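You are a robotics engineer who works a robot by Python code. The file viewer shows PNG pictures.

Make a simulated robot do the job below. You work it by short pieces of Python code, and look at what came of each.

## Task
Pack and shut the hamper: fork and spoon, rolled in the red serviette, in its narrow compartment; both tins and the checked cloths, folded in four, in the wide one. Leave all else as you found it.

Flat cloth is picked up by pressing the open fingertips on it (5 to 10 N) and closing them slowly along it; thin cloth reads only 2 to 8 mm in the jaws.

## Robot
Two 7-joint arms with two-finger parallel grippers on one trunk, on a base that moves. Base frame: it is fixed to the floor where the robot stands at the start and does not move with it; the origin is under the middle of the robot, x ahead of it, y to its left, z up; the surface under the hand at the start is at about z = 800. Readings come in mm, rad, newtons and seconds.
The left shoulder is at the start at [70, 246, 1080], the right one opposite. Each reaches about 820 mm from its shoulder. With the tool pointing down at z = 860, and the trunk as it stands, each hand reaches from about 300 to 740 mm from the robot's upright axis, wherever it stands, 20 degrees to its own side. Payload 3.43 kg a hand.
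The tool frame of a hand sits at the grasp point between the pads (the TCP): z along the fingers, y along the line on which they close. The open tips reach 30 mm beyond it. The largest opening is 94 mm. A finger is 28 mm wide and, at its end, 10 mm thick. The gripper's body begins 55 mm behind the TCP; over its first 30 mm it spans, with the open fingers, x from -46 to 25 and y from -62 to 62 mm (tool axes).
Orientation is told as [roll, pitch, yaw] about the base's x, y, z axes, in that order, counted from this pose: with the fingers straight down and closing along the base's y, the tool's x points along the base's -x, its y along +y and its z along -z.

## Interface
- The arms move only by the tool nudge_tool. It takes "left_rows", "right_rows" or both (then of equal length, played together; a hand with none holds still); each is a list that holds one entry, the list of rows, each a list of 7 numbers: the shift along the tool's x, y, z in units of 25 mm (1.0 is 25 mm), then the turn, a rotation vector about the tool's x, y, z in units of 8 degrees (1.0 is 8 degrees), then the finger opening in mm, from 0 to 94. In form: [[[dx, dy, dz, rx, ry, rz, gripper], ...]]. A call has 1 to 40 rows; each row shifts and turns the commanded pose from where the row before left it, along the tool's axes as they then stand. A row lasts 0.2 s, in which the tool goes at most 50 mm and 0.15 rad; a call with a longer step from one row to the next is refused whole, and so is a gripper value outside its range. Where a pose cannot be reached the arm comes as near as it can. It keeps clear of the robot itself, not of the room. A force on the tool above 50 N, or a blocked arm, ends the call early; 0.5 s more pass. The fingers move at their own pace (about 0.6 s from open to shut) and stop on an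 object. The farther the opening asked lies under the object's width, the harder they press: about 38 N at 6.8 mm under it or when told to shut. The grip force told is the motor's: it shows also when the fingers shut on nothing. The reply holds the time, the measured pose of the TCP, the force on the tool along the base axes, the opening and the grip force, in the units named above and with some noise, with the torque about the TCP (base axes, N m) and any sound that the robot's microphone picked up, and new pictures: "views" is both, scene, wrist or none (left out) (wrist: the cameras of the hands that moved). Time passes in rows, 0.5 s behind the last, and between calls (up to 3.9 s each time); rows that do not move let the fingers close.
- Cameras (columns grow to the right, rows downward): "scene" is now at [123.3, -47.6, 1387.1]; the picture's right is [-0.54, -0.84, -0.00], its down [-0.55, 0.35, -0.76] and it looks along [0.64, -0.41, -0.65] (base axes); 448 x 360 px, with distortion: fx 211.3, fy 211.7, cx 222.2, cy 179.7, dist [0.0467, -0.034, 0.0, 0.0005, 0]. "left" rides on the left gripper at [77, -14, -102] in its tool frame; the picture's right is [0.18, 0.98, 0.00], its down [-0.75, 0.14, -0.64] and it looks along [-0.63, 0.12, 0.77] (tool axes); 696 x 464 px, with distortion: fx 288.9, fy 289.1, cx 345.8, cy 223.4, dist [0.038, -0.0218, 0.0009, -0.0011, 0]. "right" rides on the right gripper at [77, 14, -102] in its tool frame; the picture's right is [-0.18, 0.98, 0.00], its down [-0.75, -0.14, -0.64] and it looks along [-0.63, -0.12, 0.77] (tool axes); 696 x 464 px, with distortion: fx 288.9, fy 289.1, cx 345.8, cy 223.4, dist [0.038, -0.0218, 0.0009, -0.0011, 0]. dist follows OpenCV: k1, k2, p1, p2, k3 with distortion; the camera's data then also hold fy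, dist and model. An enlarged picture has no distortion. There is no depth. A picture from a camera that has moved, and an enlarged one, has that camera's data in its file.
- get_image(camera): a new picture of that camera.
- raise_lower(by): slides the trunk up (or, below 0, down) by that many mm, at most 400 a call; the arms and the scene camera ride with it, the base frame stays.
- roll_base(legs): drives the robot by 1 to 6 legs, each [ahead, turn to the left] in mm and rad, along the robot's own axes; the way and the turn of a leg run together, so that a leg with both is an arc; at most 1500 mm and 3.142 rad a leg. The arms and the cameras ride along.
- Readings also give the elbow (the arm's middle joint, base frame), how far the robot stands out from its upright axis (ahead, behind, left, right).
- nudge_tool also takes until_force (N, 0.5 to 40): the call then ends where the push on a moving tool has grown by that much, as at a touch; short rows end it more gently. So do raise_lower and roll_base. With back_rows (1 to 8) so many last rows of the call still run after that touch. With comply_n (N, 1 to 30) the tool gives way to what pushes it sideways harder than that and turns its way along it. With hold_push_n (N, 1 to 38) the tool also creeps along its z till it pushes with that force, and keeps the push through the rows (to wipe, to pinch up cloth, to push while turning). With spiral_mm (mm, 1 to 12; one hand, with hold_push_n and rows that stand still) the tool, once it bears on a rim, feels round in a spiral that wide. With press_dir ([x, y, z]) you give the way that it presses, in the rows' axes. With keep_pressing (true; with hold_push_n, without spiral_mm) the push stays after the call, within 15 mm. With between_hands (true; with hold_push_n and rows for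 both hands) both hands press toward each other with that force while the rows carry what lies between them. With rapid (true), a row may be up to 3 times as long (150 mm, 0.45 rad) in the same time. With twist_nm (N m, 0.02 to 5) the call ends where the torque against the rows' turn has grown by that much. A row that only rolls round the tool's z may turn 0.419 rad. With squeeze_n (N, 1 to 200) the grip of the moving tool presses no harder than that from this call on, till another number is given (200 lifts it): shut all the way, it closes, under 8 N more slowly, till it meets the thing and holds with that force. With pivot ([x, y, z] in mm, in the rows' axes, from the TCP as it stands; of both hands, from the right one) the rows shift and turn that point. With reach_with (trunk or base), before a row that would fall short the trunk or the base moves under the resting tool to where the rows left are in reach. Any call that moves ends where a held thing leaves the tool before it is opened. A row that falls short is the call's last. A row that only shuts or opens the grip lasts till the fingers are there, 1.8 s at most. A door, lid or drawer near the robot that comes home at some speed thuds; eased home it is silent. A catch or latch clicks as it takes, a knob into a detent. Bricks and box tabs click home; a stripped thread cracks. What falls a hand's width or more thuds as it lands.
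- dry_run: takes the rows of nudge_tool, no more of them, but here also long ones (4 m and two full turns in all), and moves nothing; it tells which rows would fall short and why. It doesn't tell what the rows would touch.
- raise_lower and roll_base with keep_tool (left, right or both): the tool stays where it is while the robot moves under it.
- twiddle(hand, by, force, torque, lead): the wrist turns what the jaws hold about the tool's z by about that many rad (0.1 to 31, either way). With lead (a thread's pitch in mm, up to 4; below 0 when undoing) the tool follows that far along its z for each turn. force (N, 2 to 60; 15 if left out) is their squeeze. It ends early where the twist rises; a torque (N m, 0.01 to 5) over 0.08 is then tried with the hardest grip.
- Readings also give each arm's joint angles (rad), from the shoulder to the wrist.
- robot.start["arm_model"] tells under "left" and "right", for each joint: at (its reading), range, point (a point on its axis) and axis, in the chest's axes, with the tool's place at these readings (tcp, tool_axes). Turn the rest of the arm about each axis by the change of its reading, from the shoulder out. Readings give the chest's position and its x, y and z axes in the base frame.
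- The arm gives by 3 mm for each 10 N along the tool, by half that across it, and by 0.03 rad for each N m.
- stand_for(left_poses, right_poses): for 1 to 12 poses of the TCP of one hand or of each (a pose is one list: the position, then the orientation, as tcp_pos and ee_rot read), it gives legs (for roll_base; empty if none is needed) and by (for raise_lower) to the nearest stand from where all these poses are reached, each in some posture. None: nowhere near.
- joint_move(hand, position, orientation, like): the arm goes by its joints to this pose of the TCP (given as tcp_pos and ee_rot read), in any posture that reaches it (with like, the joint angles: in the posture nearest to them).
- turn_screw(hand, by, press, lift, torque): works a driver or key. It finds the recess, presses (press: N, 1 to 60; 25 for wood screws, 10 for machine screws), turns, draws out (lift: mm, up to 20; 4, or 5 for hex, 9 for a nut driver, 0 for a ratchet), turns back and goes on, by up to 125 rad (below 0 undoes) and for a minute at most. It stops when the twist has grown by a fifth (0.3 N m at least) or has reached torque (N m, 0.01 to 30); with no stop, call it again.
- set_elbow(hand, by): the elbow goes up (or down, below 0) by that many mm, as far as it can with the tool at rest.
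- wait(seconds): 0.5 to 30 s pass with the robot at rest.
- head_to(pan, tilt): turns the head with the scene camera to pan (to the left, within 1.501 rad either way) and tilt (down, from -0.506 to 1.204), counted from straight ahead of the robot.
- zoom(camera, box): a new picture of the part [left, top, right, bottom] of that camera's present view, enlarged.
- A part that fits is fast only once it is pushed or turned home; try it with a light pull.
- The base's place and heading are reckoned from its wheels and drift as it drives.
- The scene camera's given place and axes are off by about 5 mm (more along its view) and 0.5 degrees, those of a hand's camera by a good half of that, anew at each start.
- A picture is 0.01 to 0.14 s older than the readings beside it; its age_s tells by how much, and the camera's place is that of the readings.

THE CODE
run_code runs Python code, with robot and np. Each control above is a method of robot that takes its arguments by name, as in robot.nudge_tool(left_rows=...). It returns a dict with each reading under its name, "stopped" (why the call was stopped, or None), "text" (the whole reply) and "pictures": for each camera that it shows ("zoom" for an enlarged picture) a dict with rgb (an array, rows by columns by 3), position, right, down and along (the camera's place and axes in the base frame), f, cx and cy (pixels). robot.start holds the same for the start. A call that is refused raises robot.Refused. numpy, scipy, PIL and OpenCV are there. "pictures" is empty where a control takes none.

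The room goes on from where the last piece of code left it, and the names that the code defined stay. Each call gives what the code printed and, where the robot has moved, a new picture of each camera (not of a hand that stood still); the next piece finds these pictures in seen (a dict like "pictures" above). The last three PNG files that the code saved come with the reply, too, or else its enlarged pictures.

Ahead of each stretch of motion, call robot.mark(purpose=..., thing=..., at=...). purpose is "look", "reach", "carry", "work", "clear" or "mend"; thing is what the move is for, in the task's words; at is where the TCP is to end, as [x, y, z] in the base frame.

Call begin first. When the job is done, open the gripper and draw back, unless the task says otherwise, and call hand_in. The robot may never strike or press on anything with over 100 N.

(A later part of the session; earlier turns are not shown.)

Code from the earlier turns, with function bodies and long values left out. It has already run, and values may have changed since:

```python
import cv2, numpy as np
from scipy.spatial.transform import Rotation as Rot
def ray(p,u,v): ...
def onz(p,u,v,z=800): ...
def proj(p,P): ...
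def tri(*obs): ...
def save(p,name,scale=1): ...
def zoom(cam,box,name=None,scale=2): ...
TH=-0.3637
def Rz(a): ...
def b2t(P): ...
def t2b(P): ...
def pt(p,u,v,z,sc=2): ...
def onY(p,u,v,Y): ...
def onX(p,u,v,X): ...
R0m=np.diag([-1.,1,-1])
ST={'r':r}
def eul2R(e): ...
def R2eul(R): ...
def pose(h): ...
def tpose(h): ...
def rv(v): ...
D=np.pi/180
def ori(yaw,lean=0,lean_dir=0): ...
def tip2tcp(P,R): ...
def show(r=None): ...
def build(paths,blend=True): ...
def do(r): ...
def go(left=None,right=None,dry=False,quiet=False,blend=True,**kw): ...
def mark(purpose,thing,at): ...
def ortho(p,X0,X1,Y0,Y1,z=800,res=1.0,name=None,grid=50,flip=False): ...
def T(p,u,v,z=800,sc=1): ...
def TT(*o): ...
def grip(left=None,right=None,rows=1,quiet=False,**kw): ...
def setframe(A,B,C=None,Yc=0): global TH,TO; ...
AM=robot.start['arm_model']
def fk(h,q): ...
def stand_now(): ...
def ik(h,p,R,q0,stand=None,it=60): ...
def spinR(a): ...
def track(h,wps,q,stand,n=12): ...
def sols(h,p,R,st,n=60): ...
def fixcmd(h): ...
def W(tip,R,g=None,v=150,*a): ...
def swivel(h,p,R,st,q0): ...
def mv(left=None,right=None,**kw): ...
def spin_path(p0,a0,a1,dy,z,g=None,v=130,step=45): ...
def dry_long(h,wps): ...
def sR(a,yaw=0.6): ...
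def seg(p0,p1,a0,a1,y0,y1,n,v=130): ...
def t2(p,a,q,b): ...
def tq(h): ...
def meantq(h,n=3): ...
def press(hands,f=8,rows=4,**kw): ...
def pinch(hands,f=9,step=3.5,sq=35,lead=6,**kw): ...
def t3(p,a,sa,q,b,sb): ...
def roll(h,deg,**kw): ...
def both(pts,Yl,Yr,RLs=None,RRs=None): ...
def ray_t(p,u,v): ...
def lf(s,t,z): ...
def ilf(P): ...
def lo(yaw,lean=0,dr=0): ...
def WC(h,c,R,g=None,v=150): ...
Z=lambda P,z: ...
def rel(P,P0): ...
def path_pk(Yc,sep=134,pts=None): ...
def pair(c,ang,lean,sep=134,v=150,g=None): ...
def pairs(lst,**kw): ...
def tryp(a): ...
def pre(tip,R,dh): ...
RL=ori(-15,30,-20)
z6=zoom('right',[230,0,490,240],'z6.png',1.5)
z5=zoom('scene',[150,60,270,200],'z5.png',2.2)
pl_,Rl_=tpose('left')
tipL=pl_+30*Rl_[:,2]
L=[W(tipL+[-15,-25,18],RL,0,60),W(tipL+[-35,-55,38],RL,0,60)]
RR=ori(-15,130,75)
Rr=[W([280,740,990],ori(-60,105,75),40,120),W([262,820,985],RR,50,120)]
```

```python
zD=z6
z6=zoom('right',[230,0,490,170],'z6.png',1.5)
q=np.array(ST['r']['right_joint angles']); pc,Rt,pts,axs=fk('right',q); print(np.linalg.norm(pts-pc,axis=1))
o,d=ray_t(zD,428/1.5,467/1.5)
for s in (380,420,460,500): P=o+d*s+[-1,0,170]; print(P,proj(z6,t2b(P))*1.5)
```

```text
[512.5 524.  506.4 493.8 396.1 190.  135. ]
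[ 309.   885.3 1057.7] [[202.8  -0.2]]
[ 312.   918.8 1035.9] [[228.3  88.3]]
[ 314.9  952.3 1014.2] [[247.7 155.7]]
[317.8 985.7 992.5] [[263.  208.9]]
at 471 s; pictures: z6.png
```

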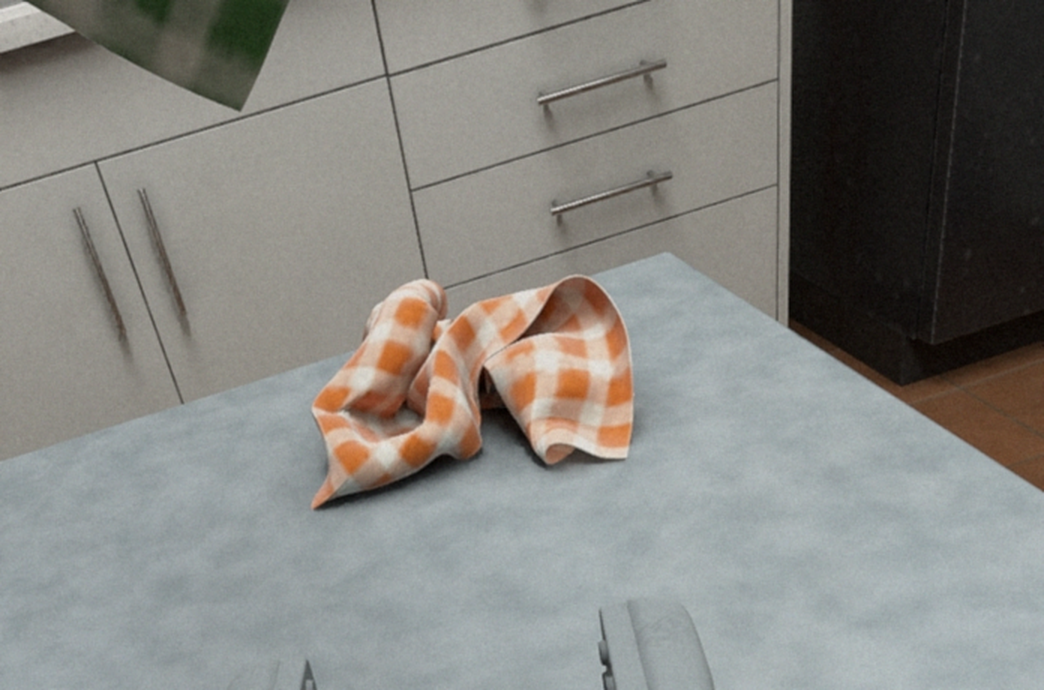

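```python
RR=ori(-12,130,78)
Rr=[W([282,750,1020],ori(-60,105,76),42,130),W([268,832,1040],RR,50,130)]
mark('reach','green checked cloth (lowest corner)',[273,855,1060])
r=mv(left=L,right=Rr)
r=do(robot.wait(seconds=1.5))
z6=zoom('right',[150,0,550,270],'z6.png',1.5)
z5=zoom('scene',[170,110,290,220],'z5.png',2.2)
```

```text
left tcp [ 253.9  815.3 1523.8] tip [ 267.9  810.2 1497.8] z [ 47. -17. -87.] x [-84.  21. -49.] w 1.5 gf 27.0 F [-0.5  1.5  1.4] q [2.51, 0.23, 1.56, 1.04, -0.37, -2.15, 1.4] elb [   9.5 1066.6 1487. ]
right tcp [ 262.8  809.  1021.5] tip [ 267.4  831.4 1040.8] z [16. 75. 64.] x [-98.  20.   0.] w 50.9 gf 0.1 F [-3.3  5.5  4.6] q [0.43, 0.32, 2.21, 1.26, 0.38, -1.32, -0.5] elb [ -16.6  468.2 1004. ]
base [-227.5  776.7] 360.6 chest z 1253.6 t 474.8
>> left joints allow a turn about the tool's z of: [4.887, -2.094]
>> right joints allow a turn about the tool's z of: [3.84, -2.618]
at 476 s; pictures: scene, right, left, z6.png, z5.png
```

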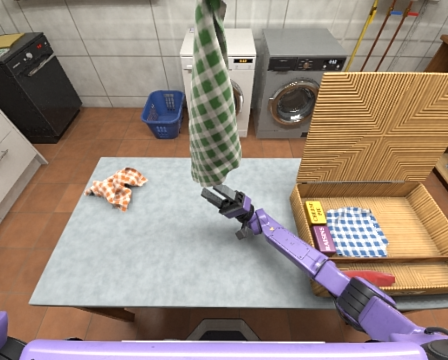

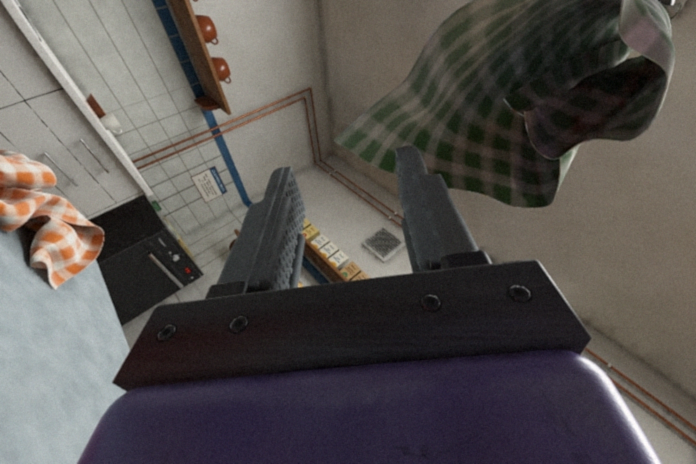

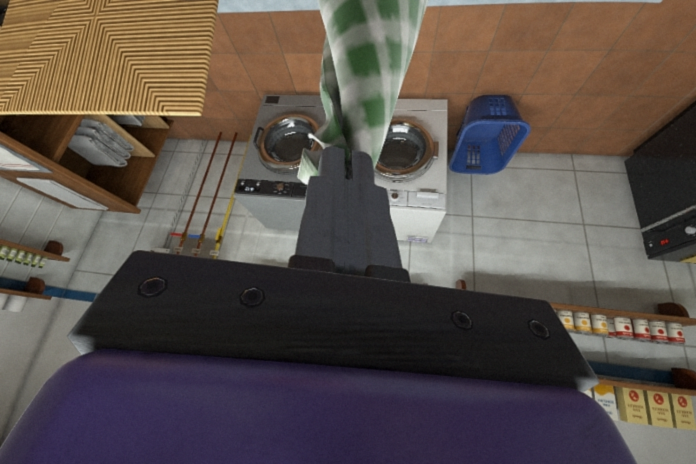

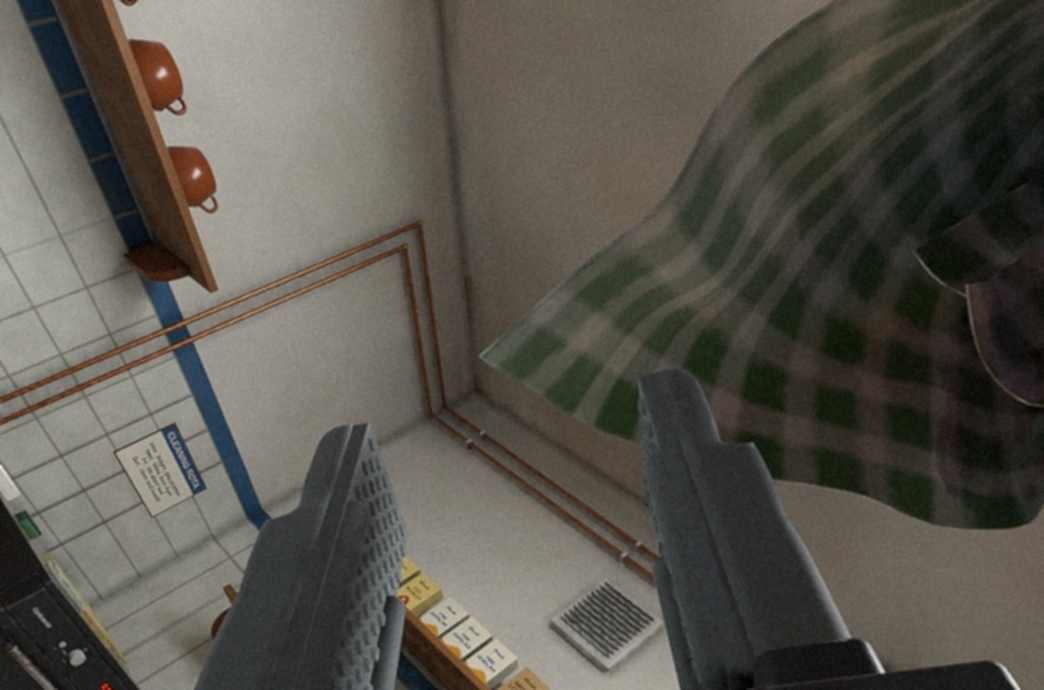

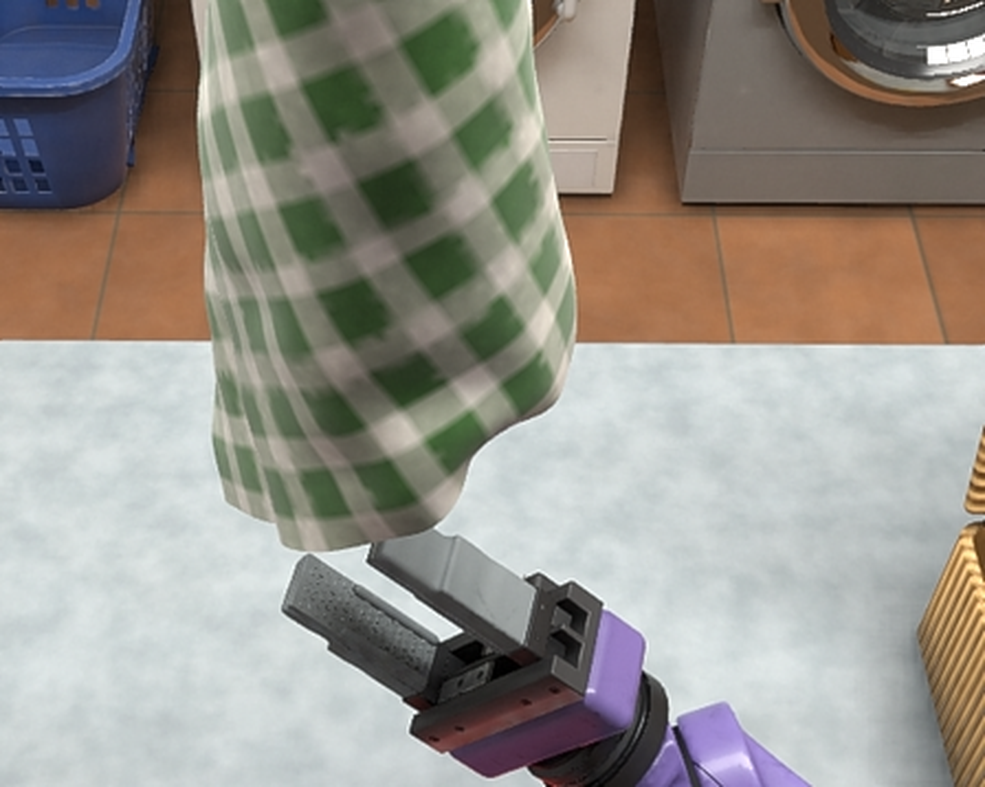

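```python
p,R=tpose('right'); tip=p+30*R[:,2]
Dd,e=t3(z6,(480,356),1.5,z5,(224,500),2.2); print(Dd,e,R.T@(Dd-tip))
def hem_dir(pic,uv,sc,P0,dist):
    o,d=ray_t(pic,uv[0]/sc,uv[1]/sc); b=(o-P0)@d; c=(o-P0)@(o-P0)-dist**2; disc=b*b-c
    return [o+d*(-b+sg*np.sqrt(max(disc,0))) for sg in(-1,1)],disc
for uv,ds in [((575,412),43),((612,432),58),((555,290),29),((610,250),58)]:
    Ps,disc=hem_dir(z6,uv,1.5,Dd,ds); print(uv,round(disc),[(P,np.round(proj(z5,t2b(P))[0]*2.2)) for P in Ps])
z8=zoom('right',[290,100,420,190],'z8.png',1.4)
```

```text
[ 277.4  872.1 1067.7] [1.0, 1.0] [-1.5 -6.6 49.1]
(575, 412) 1109 [(array([ 308.2,  868.4, 1097.5]), array([231., 394.])), (array([ 268. ,  830.9, 1059.9]), array([325., 533.]))]
(612, 432) 1924 [(array([ 318.2,  862.4, 1107.8]), array([246., 358.])), (array([ 263.5,  817. , 1056.3]), array([360., 548.]))]
(555, 290) 246 [(array([ 271. ,  875. , 1095.8]), array([205., 469.])), (array([ 256. ,  854.9, 1076.9]), array([259., 531.]))]
(610, 250) 1759 [(array([ 272.8,  882.3, 1124.6]), array([176., 415.])), (array([ 236.2,  831.4, 1068.9]), array([317., 586.]))]
at 476 s; pictures: z8.png
```

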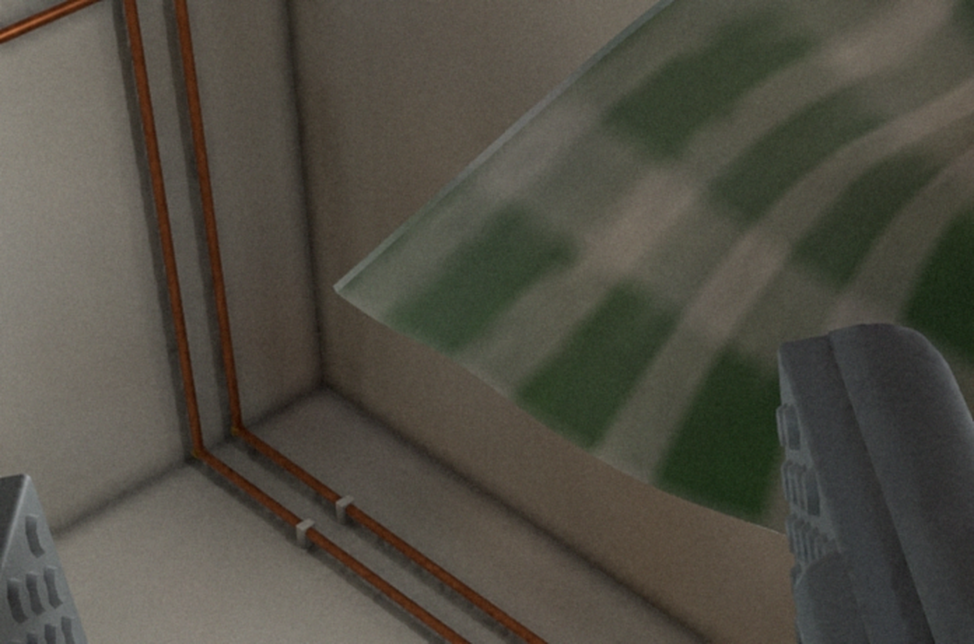

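```python
RR=ori(-6,133,84)
Rr=[W([278,872,1050],RR,50,70),W([278,874,1087],RR,50,50)]
r=mv(right=Rr)
z6=zoom('right',[230,60,470,260],'z6.png',1.5)
z5=zoom('scene',[170,140,250,210],'z5.png',2.2)
```

```text
left tcp [ 253.8  815.4 1523.7] tip [ 267.8  810.3 1497.7] z [ 47. -17. -87.] x [-84.  21. -49.] w 1.5 gf 26.6 F [-0.3  1.4  1.3] q [2.51, 0.23, 1.56, 1.04, -0.37, -2.15, 1.4] elb [   9.5 1066.6 1487. ]
right tcp [ 274.9  851.8 1067.5] tip [ 277.2  873.7 1087.9] z [ 8. 73. 68.] x [-99.  10.   0.] w 50.9 gf 0.1 F [-2.5  5.1  4.4] q [0.56, 0.22, 2.17, 1.2, 0.39, -1.31, -0.42] elb [  15.7  498.  1018. ]
base [-227.5  776.7] 360.6 chest z 1253.6 t 478.4
>> right joints allow a turn about the tool's z of: [3.665, -2.793]
at 478 s; pictures: scene, right, z6.png, z5.png
```

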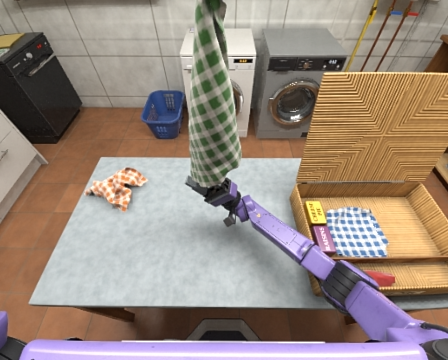

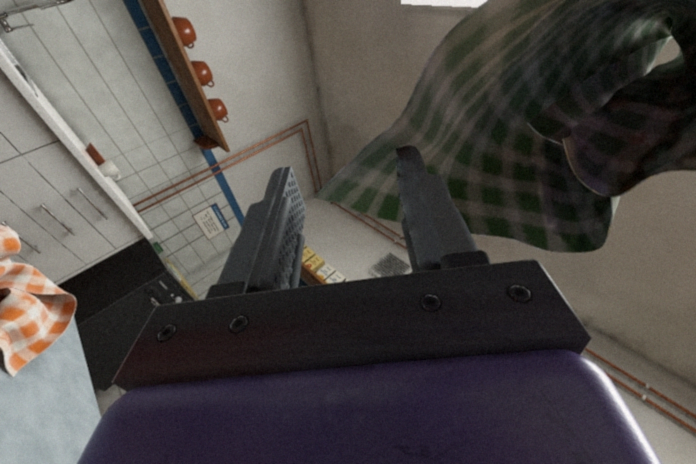

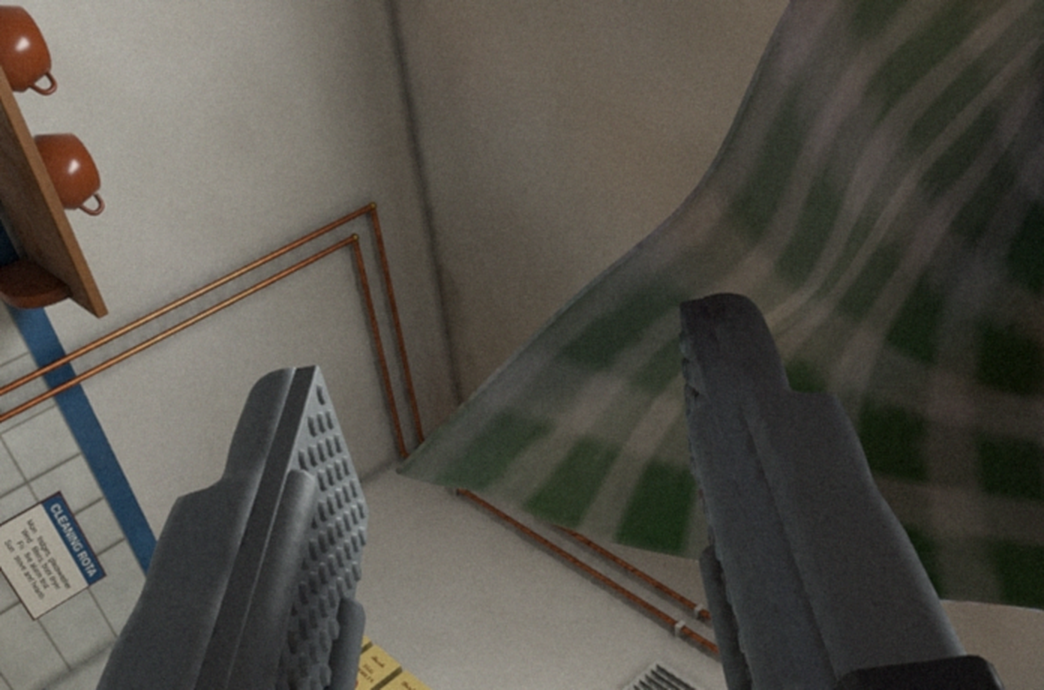

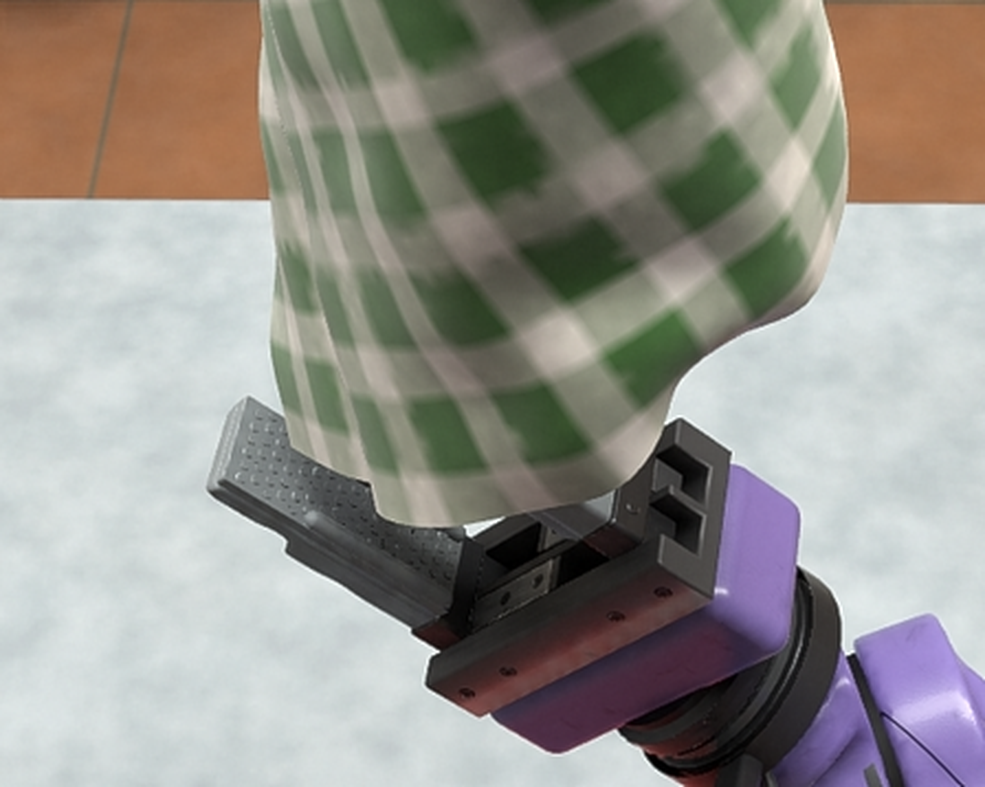

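```python
p,R=tpose('right'); tip=p+30*R[:,2]
mark('work','green checked cloth (take lowest corner)',p+14*R[:,1])
r=mv(right=[W(tip+R@np.array([0,14,0]),RR,14,25)],quiet=True)
r=grip(right=0,squeeze_n=35,rows=2)
z6=zoom('right',[230,60,470,260],'z6.png',1.5)
z5=zoom('scene',[170,140,250,210],'z5.png',2.2)
```

```text
left tcp [ 253.7  815.4 1523.7] tip [ 267.7  810.4 1497.7] z [ 47. -17. -87.] x [-84.  21. -49.] w 1.5 gf 26.2 F [-0.4  1.3  1.1] q [2.51, 0.23, 1.56, 1.04, -0.37, -2.15, 1.4] elb [   9.5 1066.6 1487. ]
right tcp [ 272.6  842.5 1078.7] tip [ 274.9  864.3 1099.1] z [ 8. 73. 68.] x [-99.  10.   0.] w 1.5 gf 37.9 F [-2.8  5.8  4.6] q [0.55, 0.26, 2.17, 1.27, 0.39, -1.27, -0.42] elb [  12.8  485.5 1019. ]
base [-227.5  776.7] 360.6 chest z 1253.6 t 480.4
>> left_mean force: [-0.24, -1.44, 1.28]
>> right_mean force: [-0.15, -6.2, 4.37]
>> right joints allow a turn about the tool's z of: [3.665, -2.793]
at 481 s; pictures: scene, right, z6.png, z5.png
```

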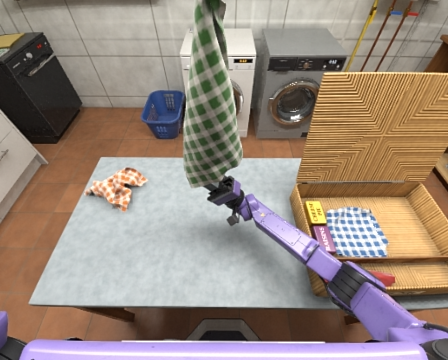

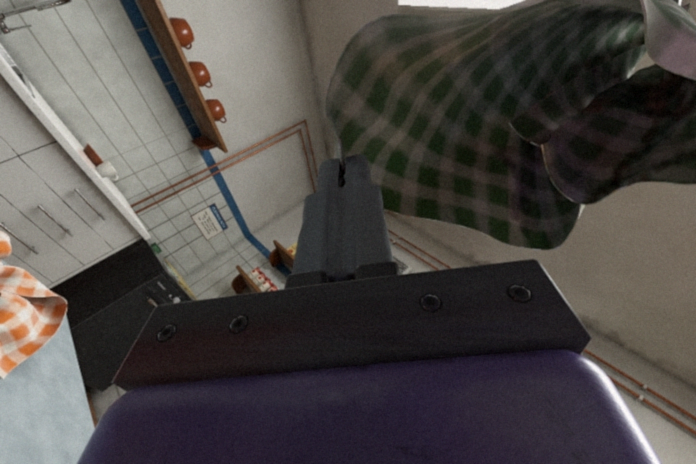

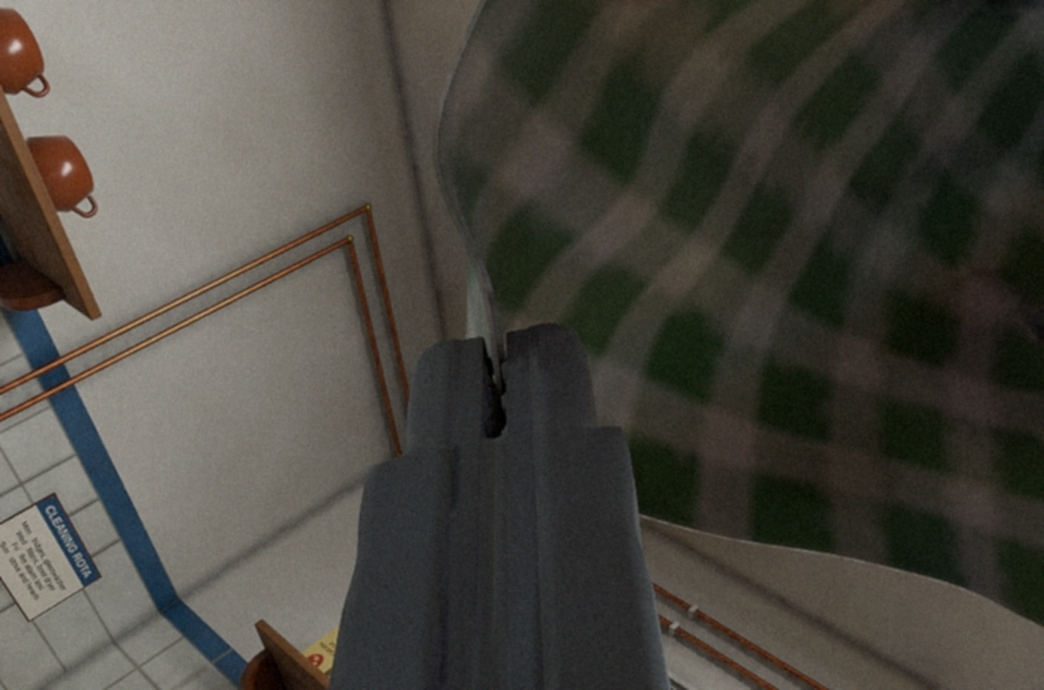

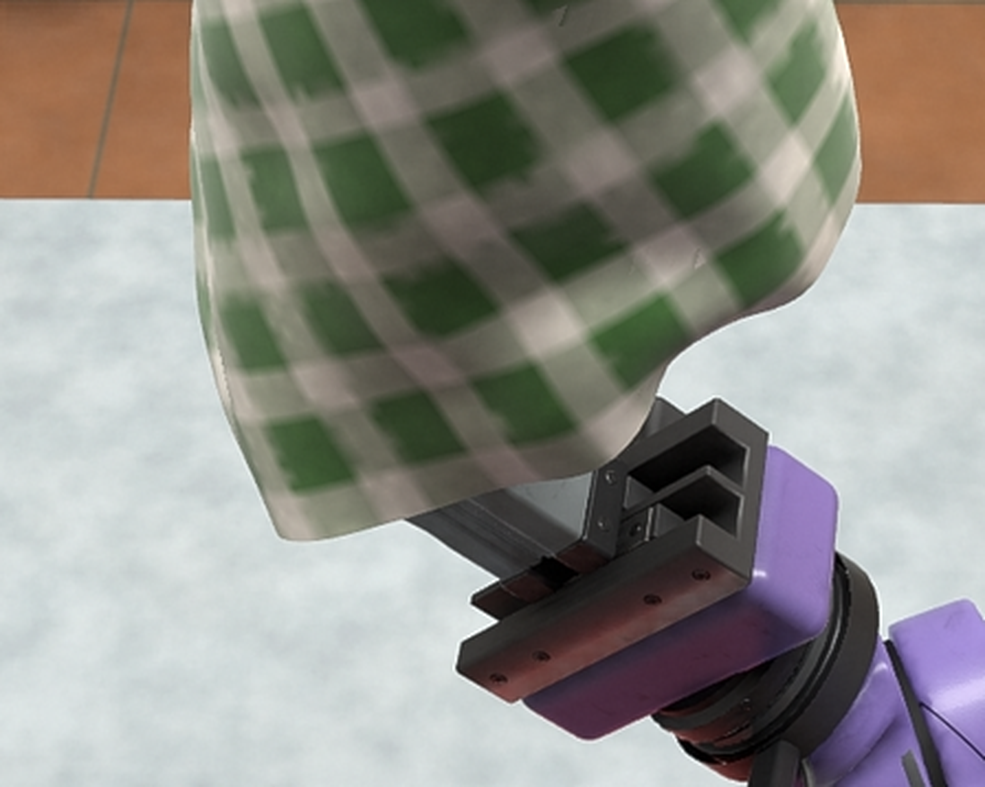

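```python
L=[W([275,950,1440],ori(-30,30,-35),0,220),W([280,1090,1330],ori(-45,45,-50),0,220)]
Rr=[W([285,790,1190],ori(10,105,80),0,220),W([295,730,1320],ori(60,55,70),0,220)]
print(tryp(dict(left=L,right=Rr)))
RRh=ori(140,62,-40); RLa=ori(-48,88,-48)
dry_long('right',Rr+[W([320,725,1340],ori(105,35,10)),W([345,715,1340],RRh)])
dry_long('left',L+[W([260,1000,1180],ori(-48,65,-48)),W([255,850,1030],RLa),W([325,745,1025],RLa)])
```

```text
dry 16 rows: ['every row is in reach']

['every row is in reach']
['every row is in reach']
at 481 s; pictures: scene
```

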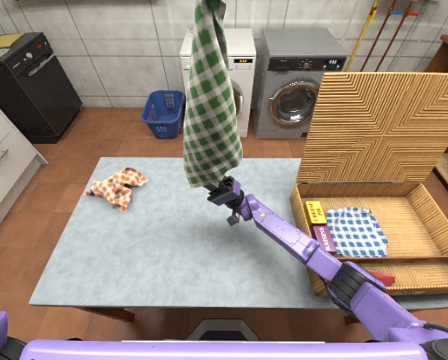

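```python
mark('work','green checked cloth (hand it over)',Rr[-1][0])
r=mv(left=L,right=Rr)
z5=zoom('scene',[60,0,320,220],'z5.png',2.2)
r=grip(left=30,quiet=True)
L=[W([255,1060,1200],ori(-48,65,-48),32,200),W([245,940,1040],RLa,34,200)]
Rr=[W([320,750,1335],ori(105,35,10),0,120),W([340,770,1340],RRh,0,120)]
mark('reach','green checked cloth (second corner)',L[-1][0])
r=mv(left=L,right=Rr)
r=do(robot.wait(seconds=2))
z6=zoom('scene',[150,40,290,230],'z6.png',2.2)
z7=zoom('left',[180,0,520,250],'z7.png',1.5)
```

```text
left tcp [ 266.8 1106.4 1350.9] tip [ 280.3 1090.2 1329.6] z [ 45. -54. -71.] x [-53.  48. -70.] w 1.5 gf 26.9 F [-0.1  1.7  1.6] q [1.98, 1.34, 1.79, 1.73, -0.53, -1.71, 0.26] elb [ -79.5 1302.2 1296. ]
right tcp [ 285.5  706.4 1338.8] tip [ 293.9  729.5 1321.7] z [ 28.  77. -57.] x [-35. -47. -81.] w 1.5 gf 37.3 F [-0.5  4.3  1.4] q [1.89, 0.94, 1.75, 1.82, -0.7, -1.18, 0.22] elb [  35.2  320.  1318. ]
base [-227.5  776.7] 360.6 chest z 1252.7 t 484.4
>> left joints allow a turn about the tool's z of: [3.316, -2.793]
>> right joints allow a turn about the tool's z of: [3.84, -3.491]
left tcp [ 223.7  962.8 1041.4] tip [ 243.7  940.5 1040.2] z [ 67. -74.  -4.] x [  -3.    3. -100.] w 32.7 gf 0.0 F [-0.8  3.1  2. ] q [2.89, 1.92, -0.32, 2.21, 0.37, -0.26, -2.46] elb [-164.2 1294.  1141. ]
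right tcp [ 318.   786.7 1355.7] tip [ 338.3  769.7 1341.6] z [ 68. -57. -47.] x [ 36. -31.  88.] w 1.5 gf 38.3 F [-3.8 -0.4  1.9] q [2.3, -0.05, 1.32, 1.31, -0.91, -2.42, -0.41] elb [  67.   581.1 1438. ]
base [-227.5  776.7] 360.6 chest z 1252.9 t 490.6
>> left joints allow a turn about the tool's z of: [1.92, -5.585]
>> right joints allow a turn about the tool's z of: [2.793, -2.793]
at 493 s; pictures: scene, right, left, z5.png, z6.png, z7.png
```

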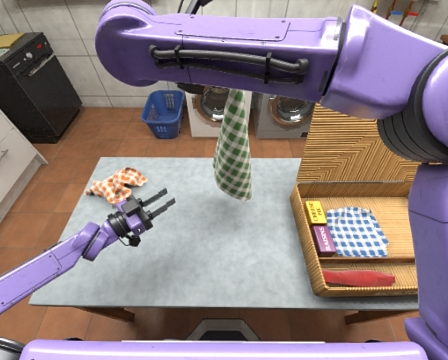

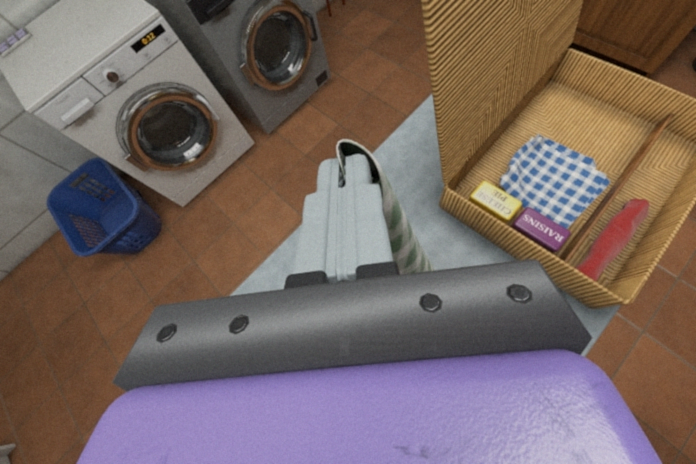

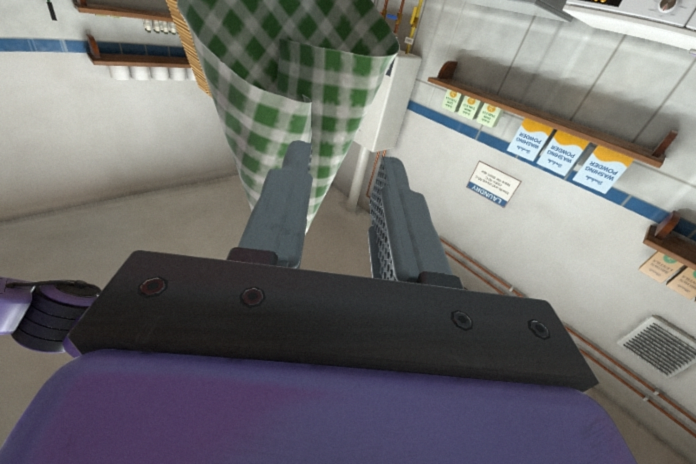

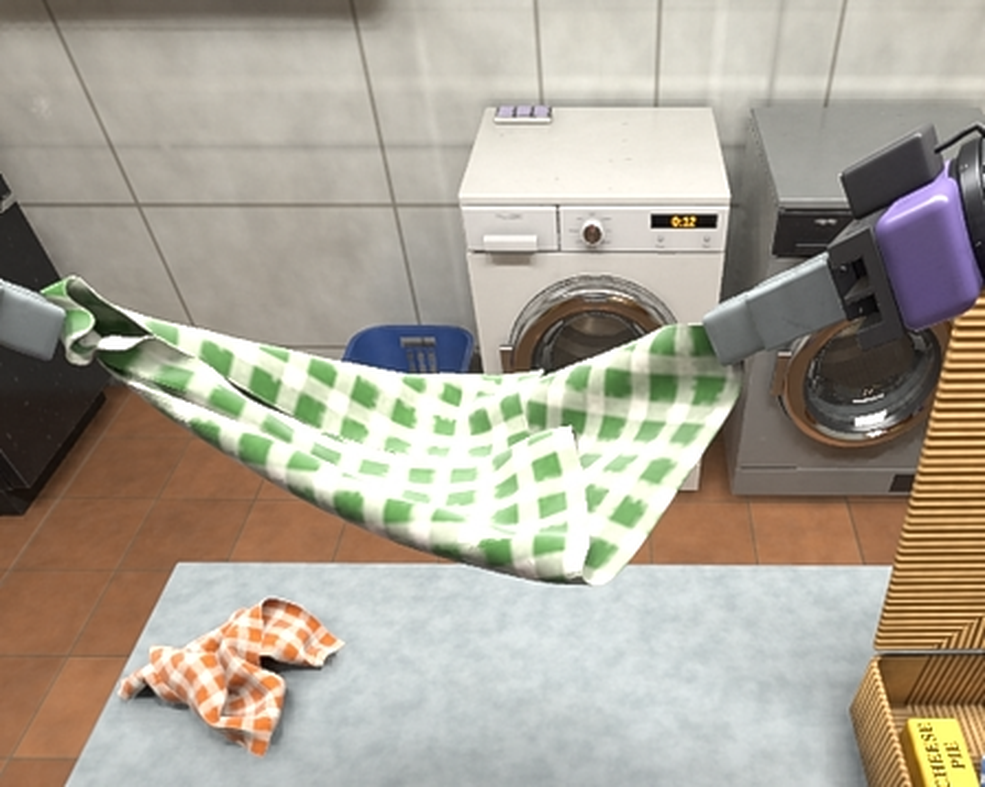

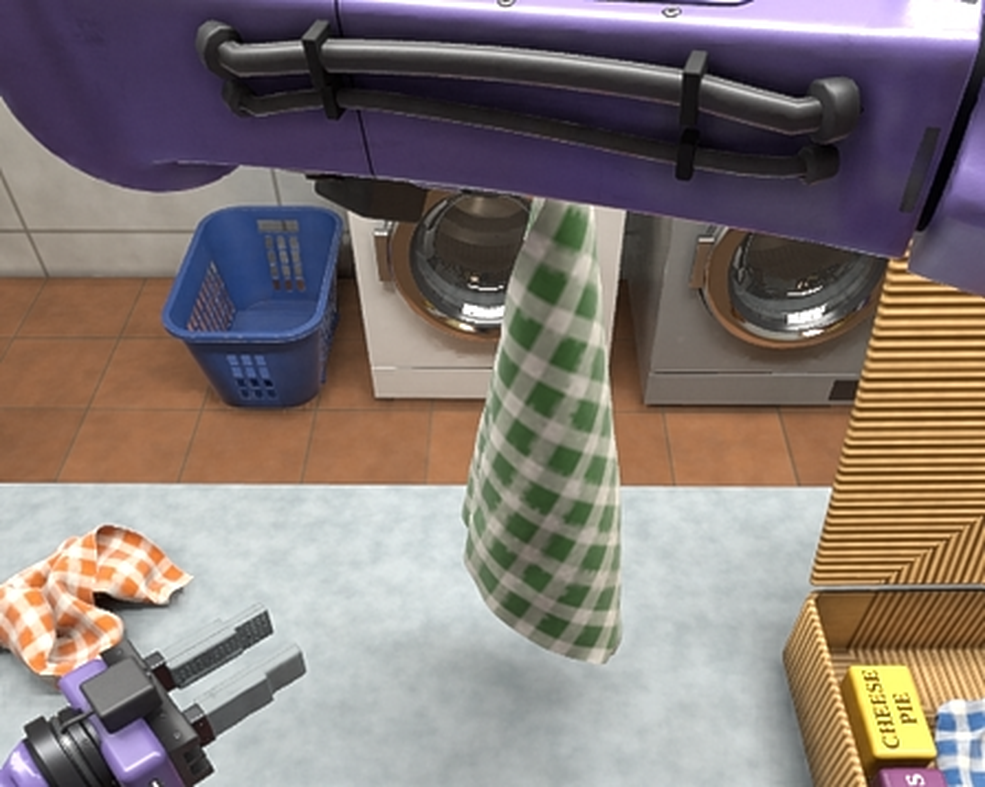

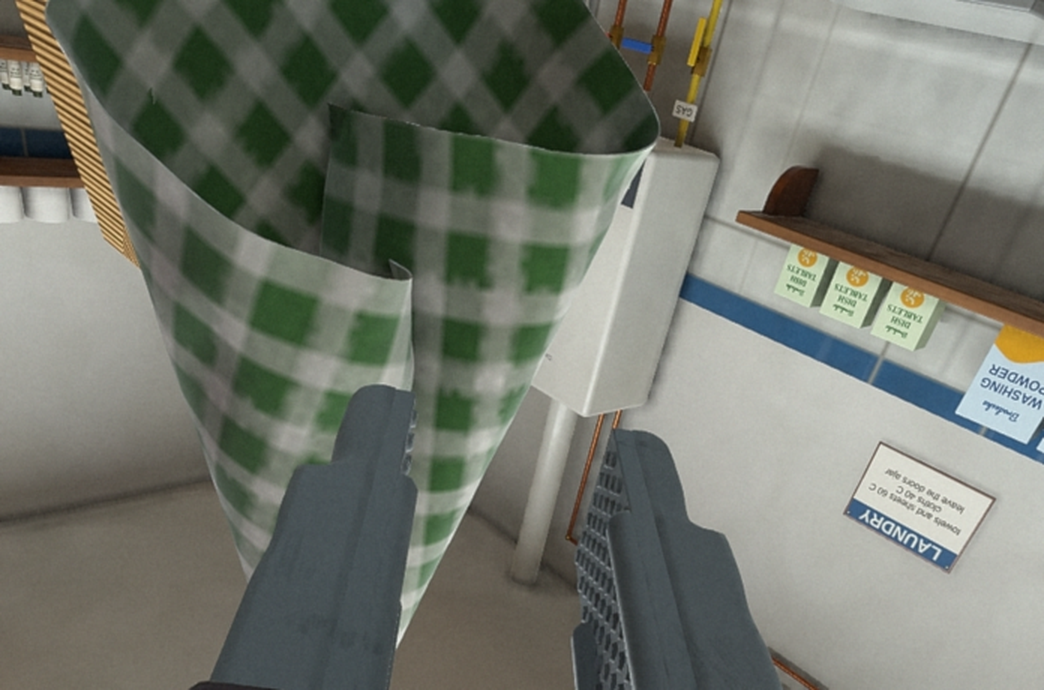

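```python
zc=z7
for n,uv in [('inner',(330,103)),('outer',(400,272)),('far lobe',(655,140))]:
    o,d=ray_t(zc,uv[0]/1.5,uv[1]/1.5)
    for s in (240,270,300,330): P=o+d*s; print(n,P,round(np.linalg.norm(P-[322,783,1353])),np.round(proj(z6,t2b(P))[0]*2.2))
print(t3(zc,(655,140),1.5,z6,(463,518),2.2),t3(zc,(410,280),1.5,z6,(465,565),2.2))
```

```text
inner [  13.6 1231.7  939.5] 684 [-226. 1036.]
inner [  -2.5 1256.7  935.9] 710 [-277. 1066.]
inner [ -18.7 1281.7  932.2] 736 [-329. 1096.]
inner [ -34.8 1306.8  928.6] 763 [-383. 1128.]
outer [   0.7 1214.   904.4] 700 [-174. 1070.]
outer [ -17.  1236.8  896.3] 728 [-216. 1104.]
outer [ -34.8 1259.6  888.3] 755 [-258. 1138.]
outer [ -52.5 1282.4  880.3] 783 [-302. 1172.]
far lobe [ -46.7 1177.2  946.7] 676 [-195. 1152.]
far lobe [ -70.3 1195.4  944. ] 701 [-246. 1203.]
far lobe [ -94.  1213.7  941.2] 727 [-300. 1256.]
far lobe [-117.7 1231.9  938.5] 753 [-356. 1312.]
(array([403.7, 824.8, 996.3]), [5.5, 5.5]) (array([ 311.7,  815.8, 1045. ]), [3.0, 3.0])
at 493 s; pictures: none, as the robot has not moved
```

```python
def ray_t(p,u,v):
    o=b2t(p['position']); d=np.array(T(p,u,v,z=800))-o; d/=np.linalg.norm(d)
    if d@(Rz(TH).T@np.array(p['along']))<0: d=-d
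    return o,d
for n,uv in [('inner',(330,103)),('outer',(400,272)),('far lobe',(655,140))]:
    o,d=ray_t(zc,uv[0]/1.5,uv[1]/1.5)
    for s in (270,300,330,360): P=o+d*s; print(n,s,P,round(np.linalg.norm(P-[322,783,1353])),np.round(proj(z6,t2b(P))[0]*2.2))
print(zc['f']*1.5)
```

```text
inner 270 [ 288.1  806.3 1001.3] 354 [476. 623.]
inner 300 [ 304.2  781.3 1005. ] 348 [509. 604.]
inner 330 [ 320.3  756.2 1008.6] 345 [542. 584.]
inner 360 [ 336.5  731.2 1012.2] 345 [575. 565.]
outer 270 [ 302.5  826.2 1040.9] 316 [448. 575.]
outer 300 [ 320.3  803.4 1048.9] 305 [480. 549.]
outer 330 [ 338.1  780.6 1056.9] 297 [511. 524.]
outer 360 [ 355.8  757.8 1065. ] 291 [542. 499.]
far lobe 270 [355.9 867.6 993.2] 371 [403. 559.]
far lobe 300 [379.6 849.3 996. ] 368 [427. 535.]
far lobe 330 [403.2 831.1 998.7] 367 [451. 512.]
far lobe 360 [ 426.9  812.9 1001.4] 368 [473. 489.]
806.5500000000001
at 493 s; pictures: none, as the robot has not moved
```

```python
RL=ori(58,132,-32)
L=[W([245,890,1035],ori(5,110,-40),42,120),W([258,838,1030],RL,50,100)]
print(tryp(dict(left=L)))
dry_long('left',L+[W([308,802,1025],RL),W([308,802,1065],RL)])
mark('reach','green checked cloth (second corner)',[290,815,1040])
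r=mv(left=L)
z7=zoom('left',[180,30,500,260],'z7.png',1.5)
z6=zoom('scene',[180,130,270,210],'z6.png',2.2)
```

```text
dry 17 rows: ['left hand would fall short: row 11, 12, 13, 14, 15, 16, 17 (row 11: joint 1, 2 at its end (1 is at the shoulder); short by 3.0 mm and 0.017 rad; another posture of the arm reaches the last pose; with reach_with the robot looks for a place from which the rows are in reach)']

['left hand would fall short: row 2, 3, 4 (row 2: joint 1, 2 at its end (1 is at the shoulder); short by 43.0 mm and 0.541 rad; another posture of the arm reaches the last pose; with reach_with the robot looks for a place from which the rows are in reach)']
dry 17 rows: ['left hand would fall short: row 11, 12, 13, 14, 15, 16, 17 (row 11: joint 1, 2 at its end (1 is at the shoulder); short by 3.0 mm and 0.017 rad; another posture of the arm reaches the last pose; with reach_with the robot looks for a place from which the rows are in reach)']

Traceback (most recent call last):
  File "code175", line 6, in <module>
    r=mv(left=L)
  File "code39", line 7, in mv
    print(b.getvalue()); raise RuntimeError('not in reach')
                         ^^^^^^^^^^^^^^^^^^^^^^^^^^^^^^^^^^
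RuntimeError: not in reach
at 497 s; pictures: scene
```

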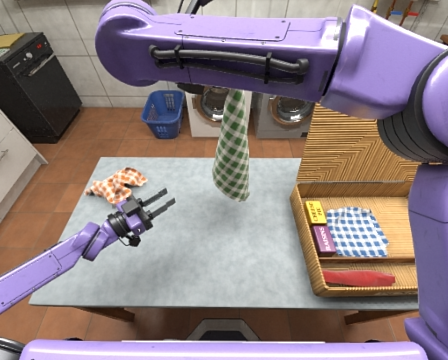

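```python
print(np.round(AM['left']['range'],2).tolist())
q0=np.array(ST['r']['left_joint angles']); st=stand_now()
tgt=tip2tcp([258,838,1030],RL)
def fkT(h,q):
    pc,Rt,pts,axs=fk(h,q); Rc=Rz(st[2]*D); o=np.array([st[0],st[1],st[3]]); return Rc@pc+o,Rc@Rt,pts@Rc.T+o
for seed in ([0.5,0.5,2.1,1.5,0.3,-1.2,0.5],[0.6,0.8,2.0,1.8,-0.3,1.0,1.0],[2.6,1.0,0.0,1.8,0.3,1.2,-1],[2.89,1.9,-0.32,2.0,0.3,1.0,-1],[1.0,0.8,1.6,1.8,2.0,-1.2,-1.0],[1.0,0.8,1.6,1.8,-1.0,1.0,2.0]):
    q,e,pts=ik('left',tgt,RL,np.array(seed))
    path=[fkT('left',q0+(q-q0)*s) for s in np.linspace(0,1,11)]
    print(np.round(q,2).tolist(),round(e,3),'elbow',pts[3],'min z',round(min(min(p[2][5][2],(p[0]+30*p[1][:,2])[2]) for p in path)),'mid',path[5][0])
```

```text
[[-1.15, 2.97], [-0.4, 2.57], [-2.57, 2.57], [0.03, 2.51], [-2.86, 2.86], [-2.86, 2.86], [-3.0, 3.0]]
[-0.06, 0.32, 2.54, 1.62, 0.55, -1.07, -1.32] 0.0 elbow [-153.4 1099.1  971.9] min z 883 mid [ 224.8  891.3 1006.3]
[0.49, 0.65, 1.76, 1.62, -2.5, 1.47, 0.65] 0.0 elbow [ -39.3 1177.2 1037.1] min z 883 mid [ 324.6 1110.6  961.4]
[2.94, 2.54, -0.64, 1.94, -2.83, 0.94, 1.07] 0.237 elbow [-188.8 1173.8 1005.2] min z 920 mid [254.9 980.1 948. ]
[2.94, 2.54, -0.64, 1.94, -2.83, 0.94, 1.07] 0.237 elbow [-188.8 1173.8 1005.2] min z 920 mid [254.9 980.1 948. ]
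[0.76, 0.66, 1.43, 1.62, 1.8, -1.69, -1.63] 0.001 elbow [   5.4 1178.9 1070.6] min z 883 mid [ 238.2 1008.  1023.5]
[0.72, 0.66, 1.48, 1.62, -2.39, 1.65, 0.51] 0.001 elbow [  -1.3 1179.5 1065.2] min z 883 mid [ 321.3 1142.5  958.8]
at 497 s; pictures: none, as the robot has not moved
```

```python
def jm(h,tip,R,like):
    Rb=Rz(TH)@R; eu=Rot.from_matrix(Rb@R0m.T).as_euler('xyz'); assert np.allclose(eul2R(eu),Rb,atol=1e-6)
    r=do(robot.joint_move(hand=h,position=[float(x) for x in t2b(tip2tcp(tip,R))],orientation=[float(x) for x in eu],like=[float(x) for x in like])); ST['cmd'].pop(h,None); show(); return r
q,e,pts=ik('left',tgt,RL,np.array([0.25,0.55,2.15,1.62,1.0,-1.3,-1.45])); print(np.round(q,2).tolist(),e,pts[3])
path=[fkT('left',q0+(q-q0)*s) for s in np.linspace(0,1,11)]
print([tuple(np.round(p[0]+30*p[1][:,2]).astype(int).tolist()) for p in path],[int(p[2][5][2]) for p in path],[int(p[2][3][2]) for p in path])
r=jm('left',[258,838,1030],RL,q)
z7=zoom('left',[180,30,500,260],'z7.png',1.5)
z6=zoom('scene',[180,130,270,210],'z6.png',2.2)
```

```text
[0.18, 0.54, 2.17, 1.62, 1.06, -1.23, -1.56] 3.855460125607147e-05 [ -98.  1152.5  999.4]
[(243, 936, 1041), (245, 992, 1018), (246, 1018, 1008), (249, 1012, 1004), (250, 977, 1001), (246, 923, 1002), (236, 862, 1009), (228, 812, 1025), (229, 786, 1044), (242, 794, 1052), (258, 838, 1030)] [1049, 1046, 1051, 1054, 1047, 1028, 1001, 972, 944, 916, 882] [1140, 1183, 1220, 1243, 1248, 1230, 1194, 1144, 1090, 1038, 999]
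Traceback (most recent call last):
  File "code177", line 7, in <module>
    r=jm('left',[258,838,1030],RL,q)
  File "code177", line 3, in jm
    r=do(robot.joint_move(hand=h,position=[float(x) for x in t2b(tip2tcp(tip,R))],orientation=[float(x) for x in eu],like=[float(x) for x in like])); ST['cmd'].pop(h,None); show(); return r
         ~~~~~~~~~~~~~~~~^^^^^^^^^^^^^^^^^^^^^^^^^^^^^^^^^^^^^^^^^^^^^^^^^^^^^^^^^^^^^^^^^^^^^^^^^^^^^^^^^^^^^^^^^^^^^^^^^^^^^^^^^^^^^^^^^^^^^^^^^^
Refused: it found no way there; nothing moved
at 497 s; pictures: scene
```

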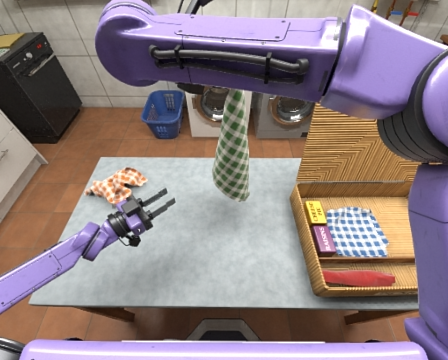

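```python
done=False
for tip_,R_,seed in [([258,838,1035],RL,[0.55,0.7,1.75,1.62,1.55,-1.5,-1.6]),([250,870,1050],ori(40,118,-35),[0.6,0.8,1.8,1.8,1.4,-1.1,-1.6]),([246,900,1050],ori(10,100,-42),[0.9,1.0,1.7,2.0,1.0,-0.7,-1.9]),([244,930,1045],ori(-30,92,-46),[1.1,1.2,1.6,2.1,0.5,-0.5,-1.9])]:
    q,e,pts=ik('left',tip2tcp(tip_,R_),R_,np.array(seed)); print(np.round(q,2).tolist(),round(e,4),pts[3])
    try: r=jm('left',tip_,R_,q); done=True; break
    except robot.Refused as ex: print('refused',ex)
z7=zoom('left',[180,30,500,260],'z7.png',1.5)
z6=zoom('scene',[180,130,270,210],'z6.png',2.2)
```

```text
[0.54, 0.66, 1.72, 1.64, 1.54, -1.49, -1.66] 0.0 [ -32.3 1180.5 1043.6]
refused it found no way there; nothing moved
[0.45, 0.94, 1.84, 1.96, 1.52, -1.11, -2.08] 0.0 [ -71.5 1242.3 1082.2]
refused it found no way there; nothing moved
[0.48, 1.24, 1.9, 2.18, 1.53, -0.7, -2.5] 0.0 [ -98.3 1289.4 1151.1]
left tcp [ 224.4  920.1 1044.5] tip [ 246.4  900.3 1049.7] z [ 73. -66.  17.] x [-45. -66. -61.] w 32.7 gf 0.1 F [-1.3  2.4  1.5] q [0.56, 1.24, 1.82, 2.18, 1.56, -0.72, -2.51] elb [ -93.1 1291.3 1154. ]
right tcp [ 318.2  787.1 1355.4] tip [ 338.5  770.  1341.4] z [ 68. -57. -47.] x [ 36. -30.  88.] w 1.5 gf 37.9 F [-3.9 -0.3  1.6] q [2.3, -0.06, 1.31, 1.31, -0.91, -2.42, -0.41] elb [  67.4  582.4 1438. ]
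base [-227.5  776.7] 360.6 chest z 1253.0 t 501.6
at 502 s; pictures: scene, left, z7.png, z6.png
```

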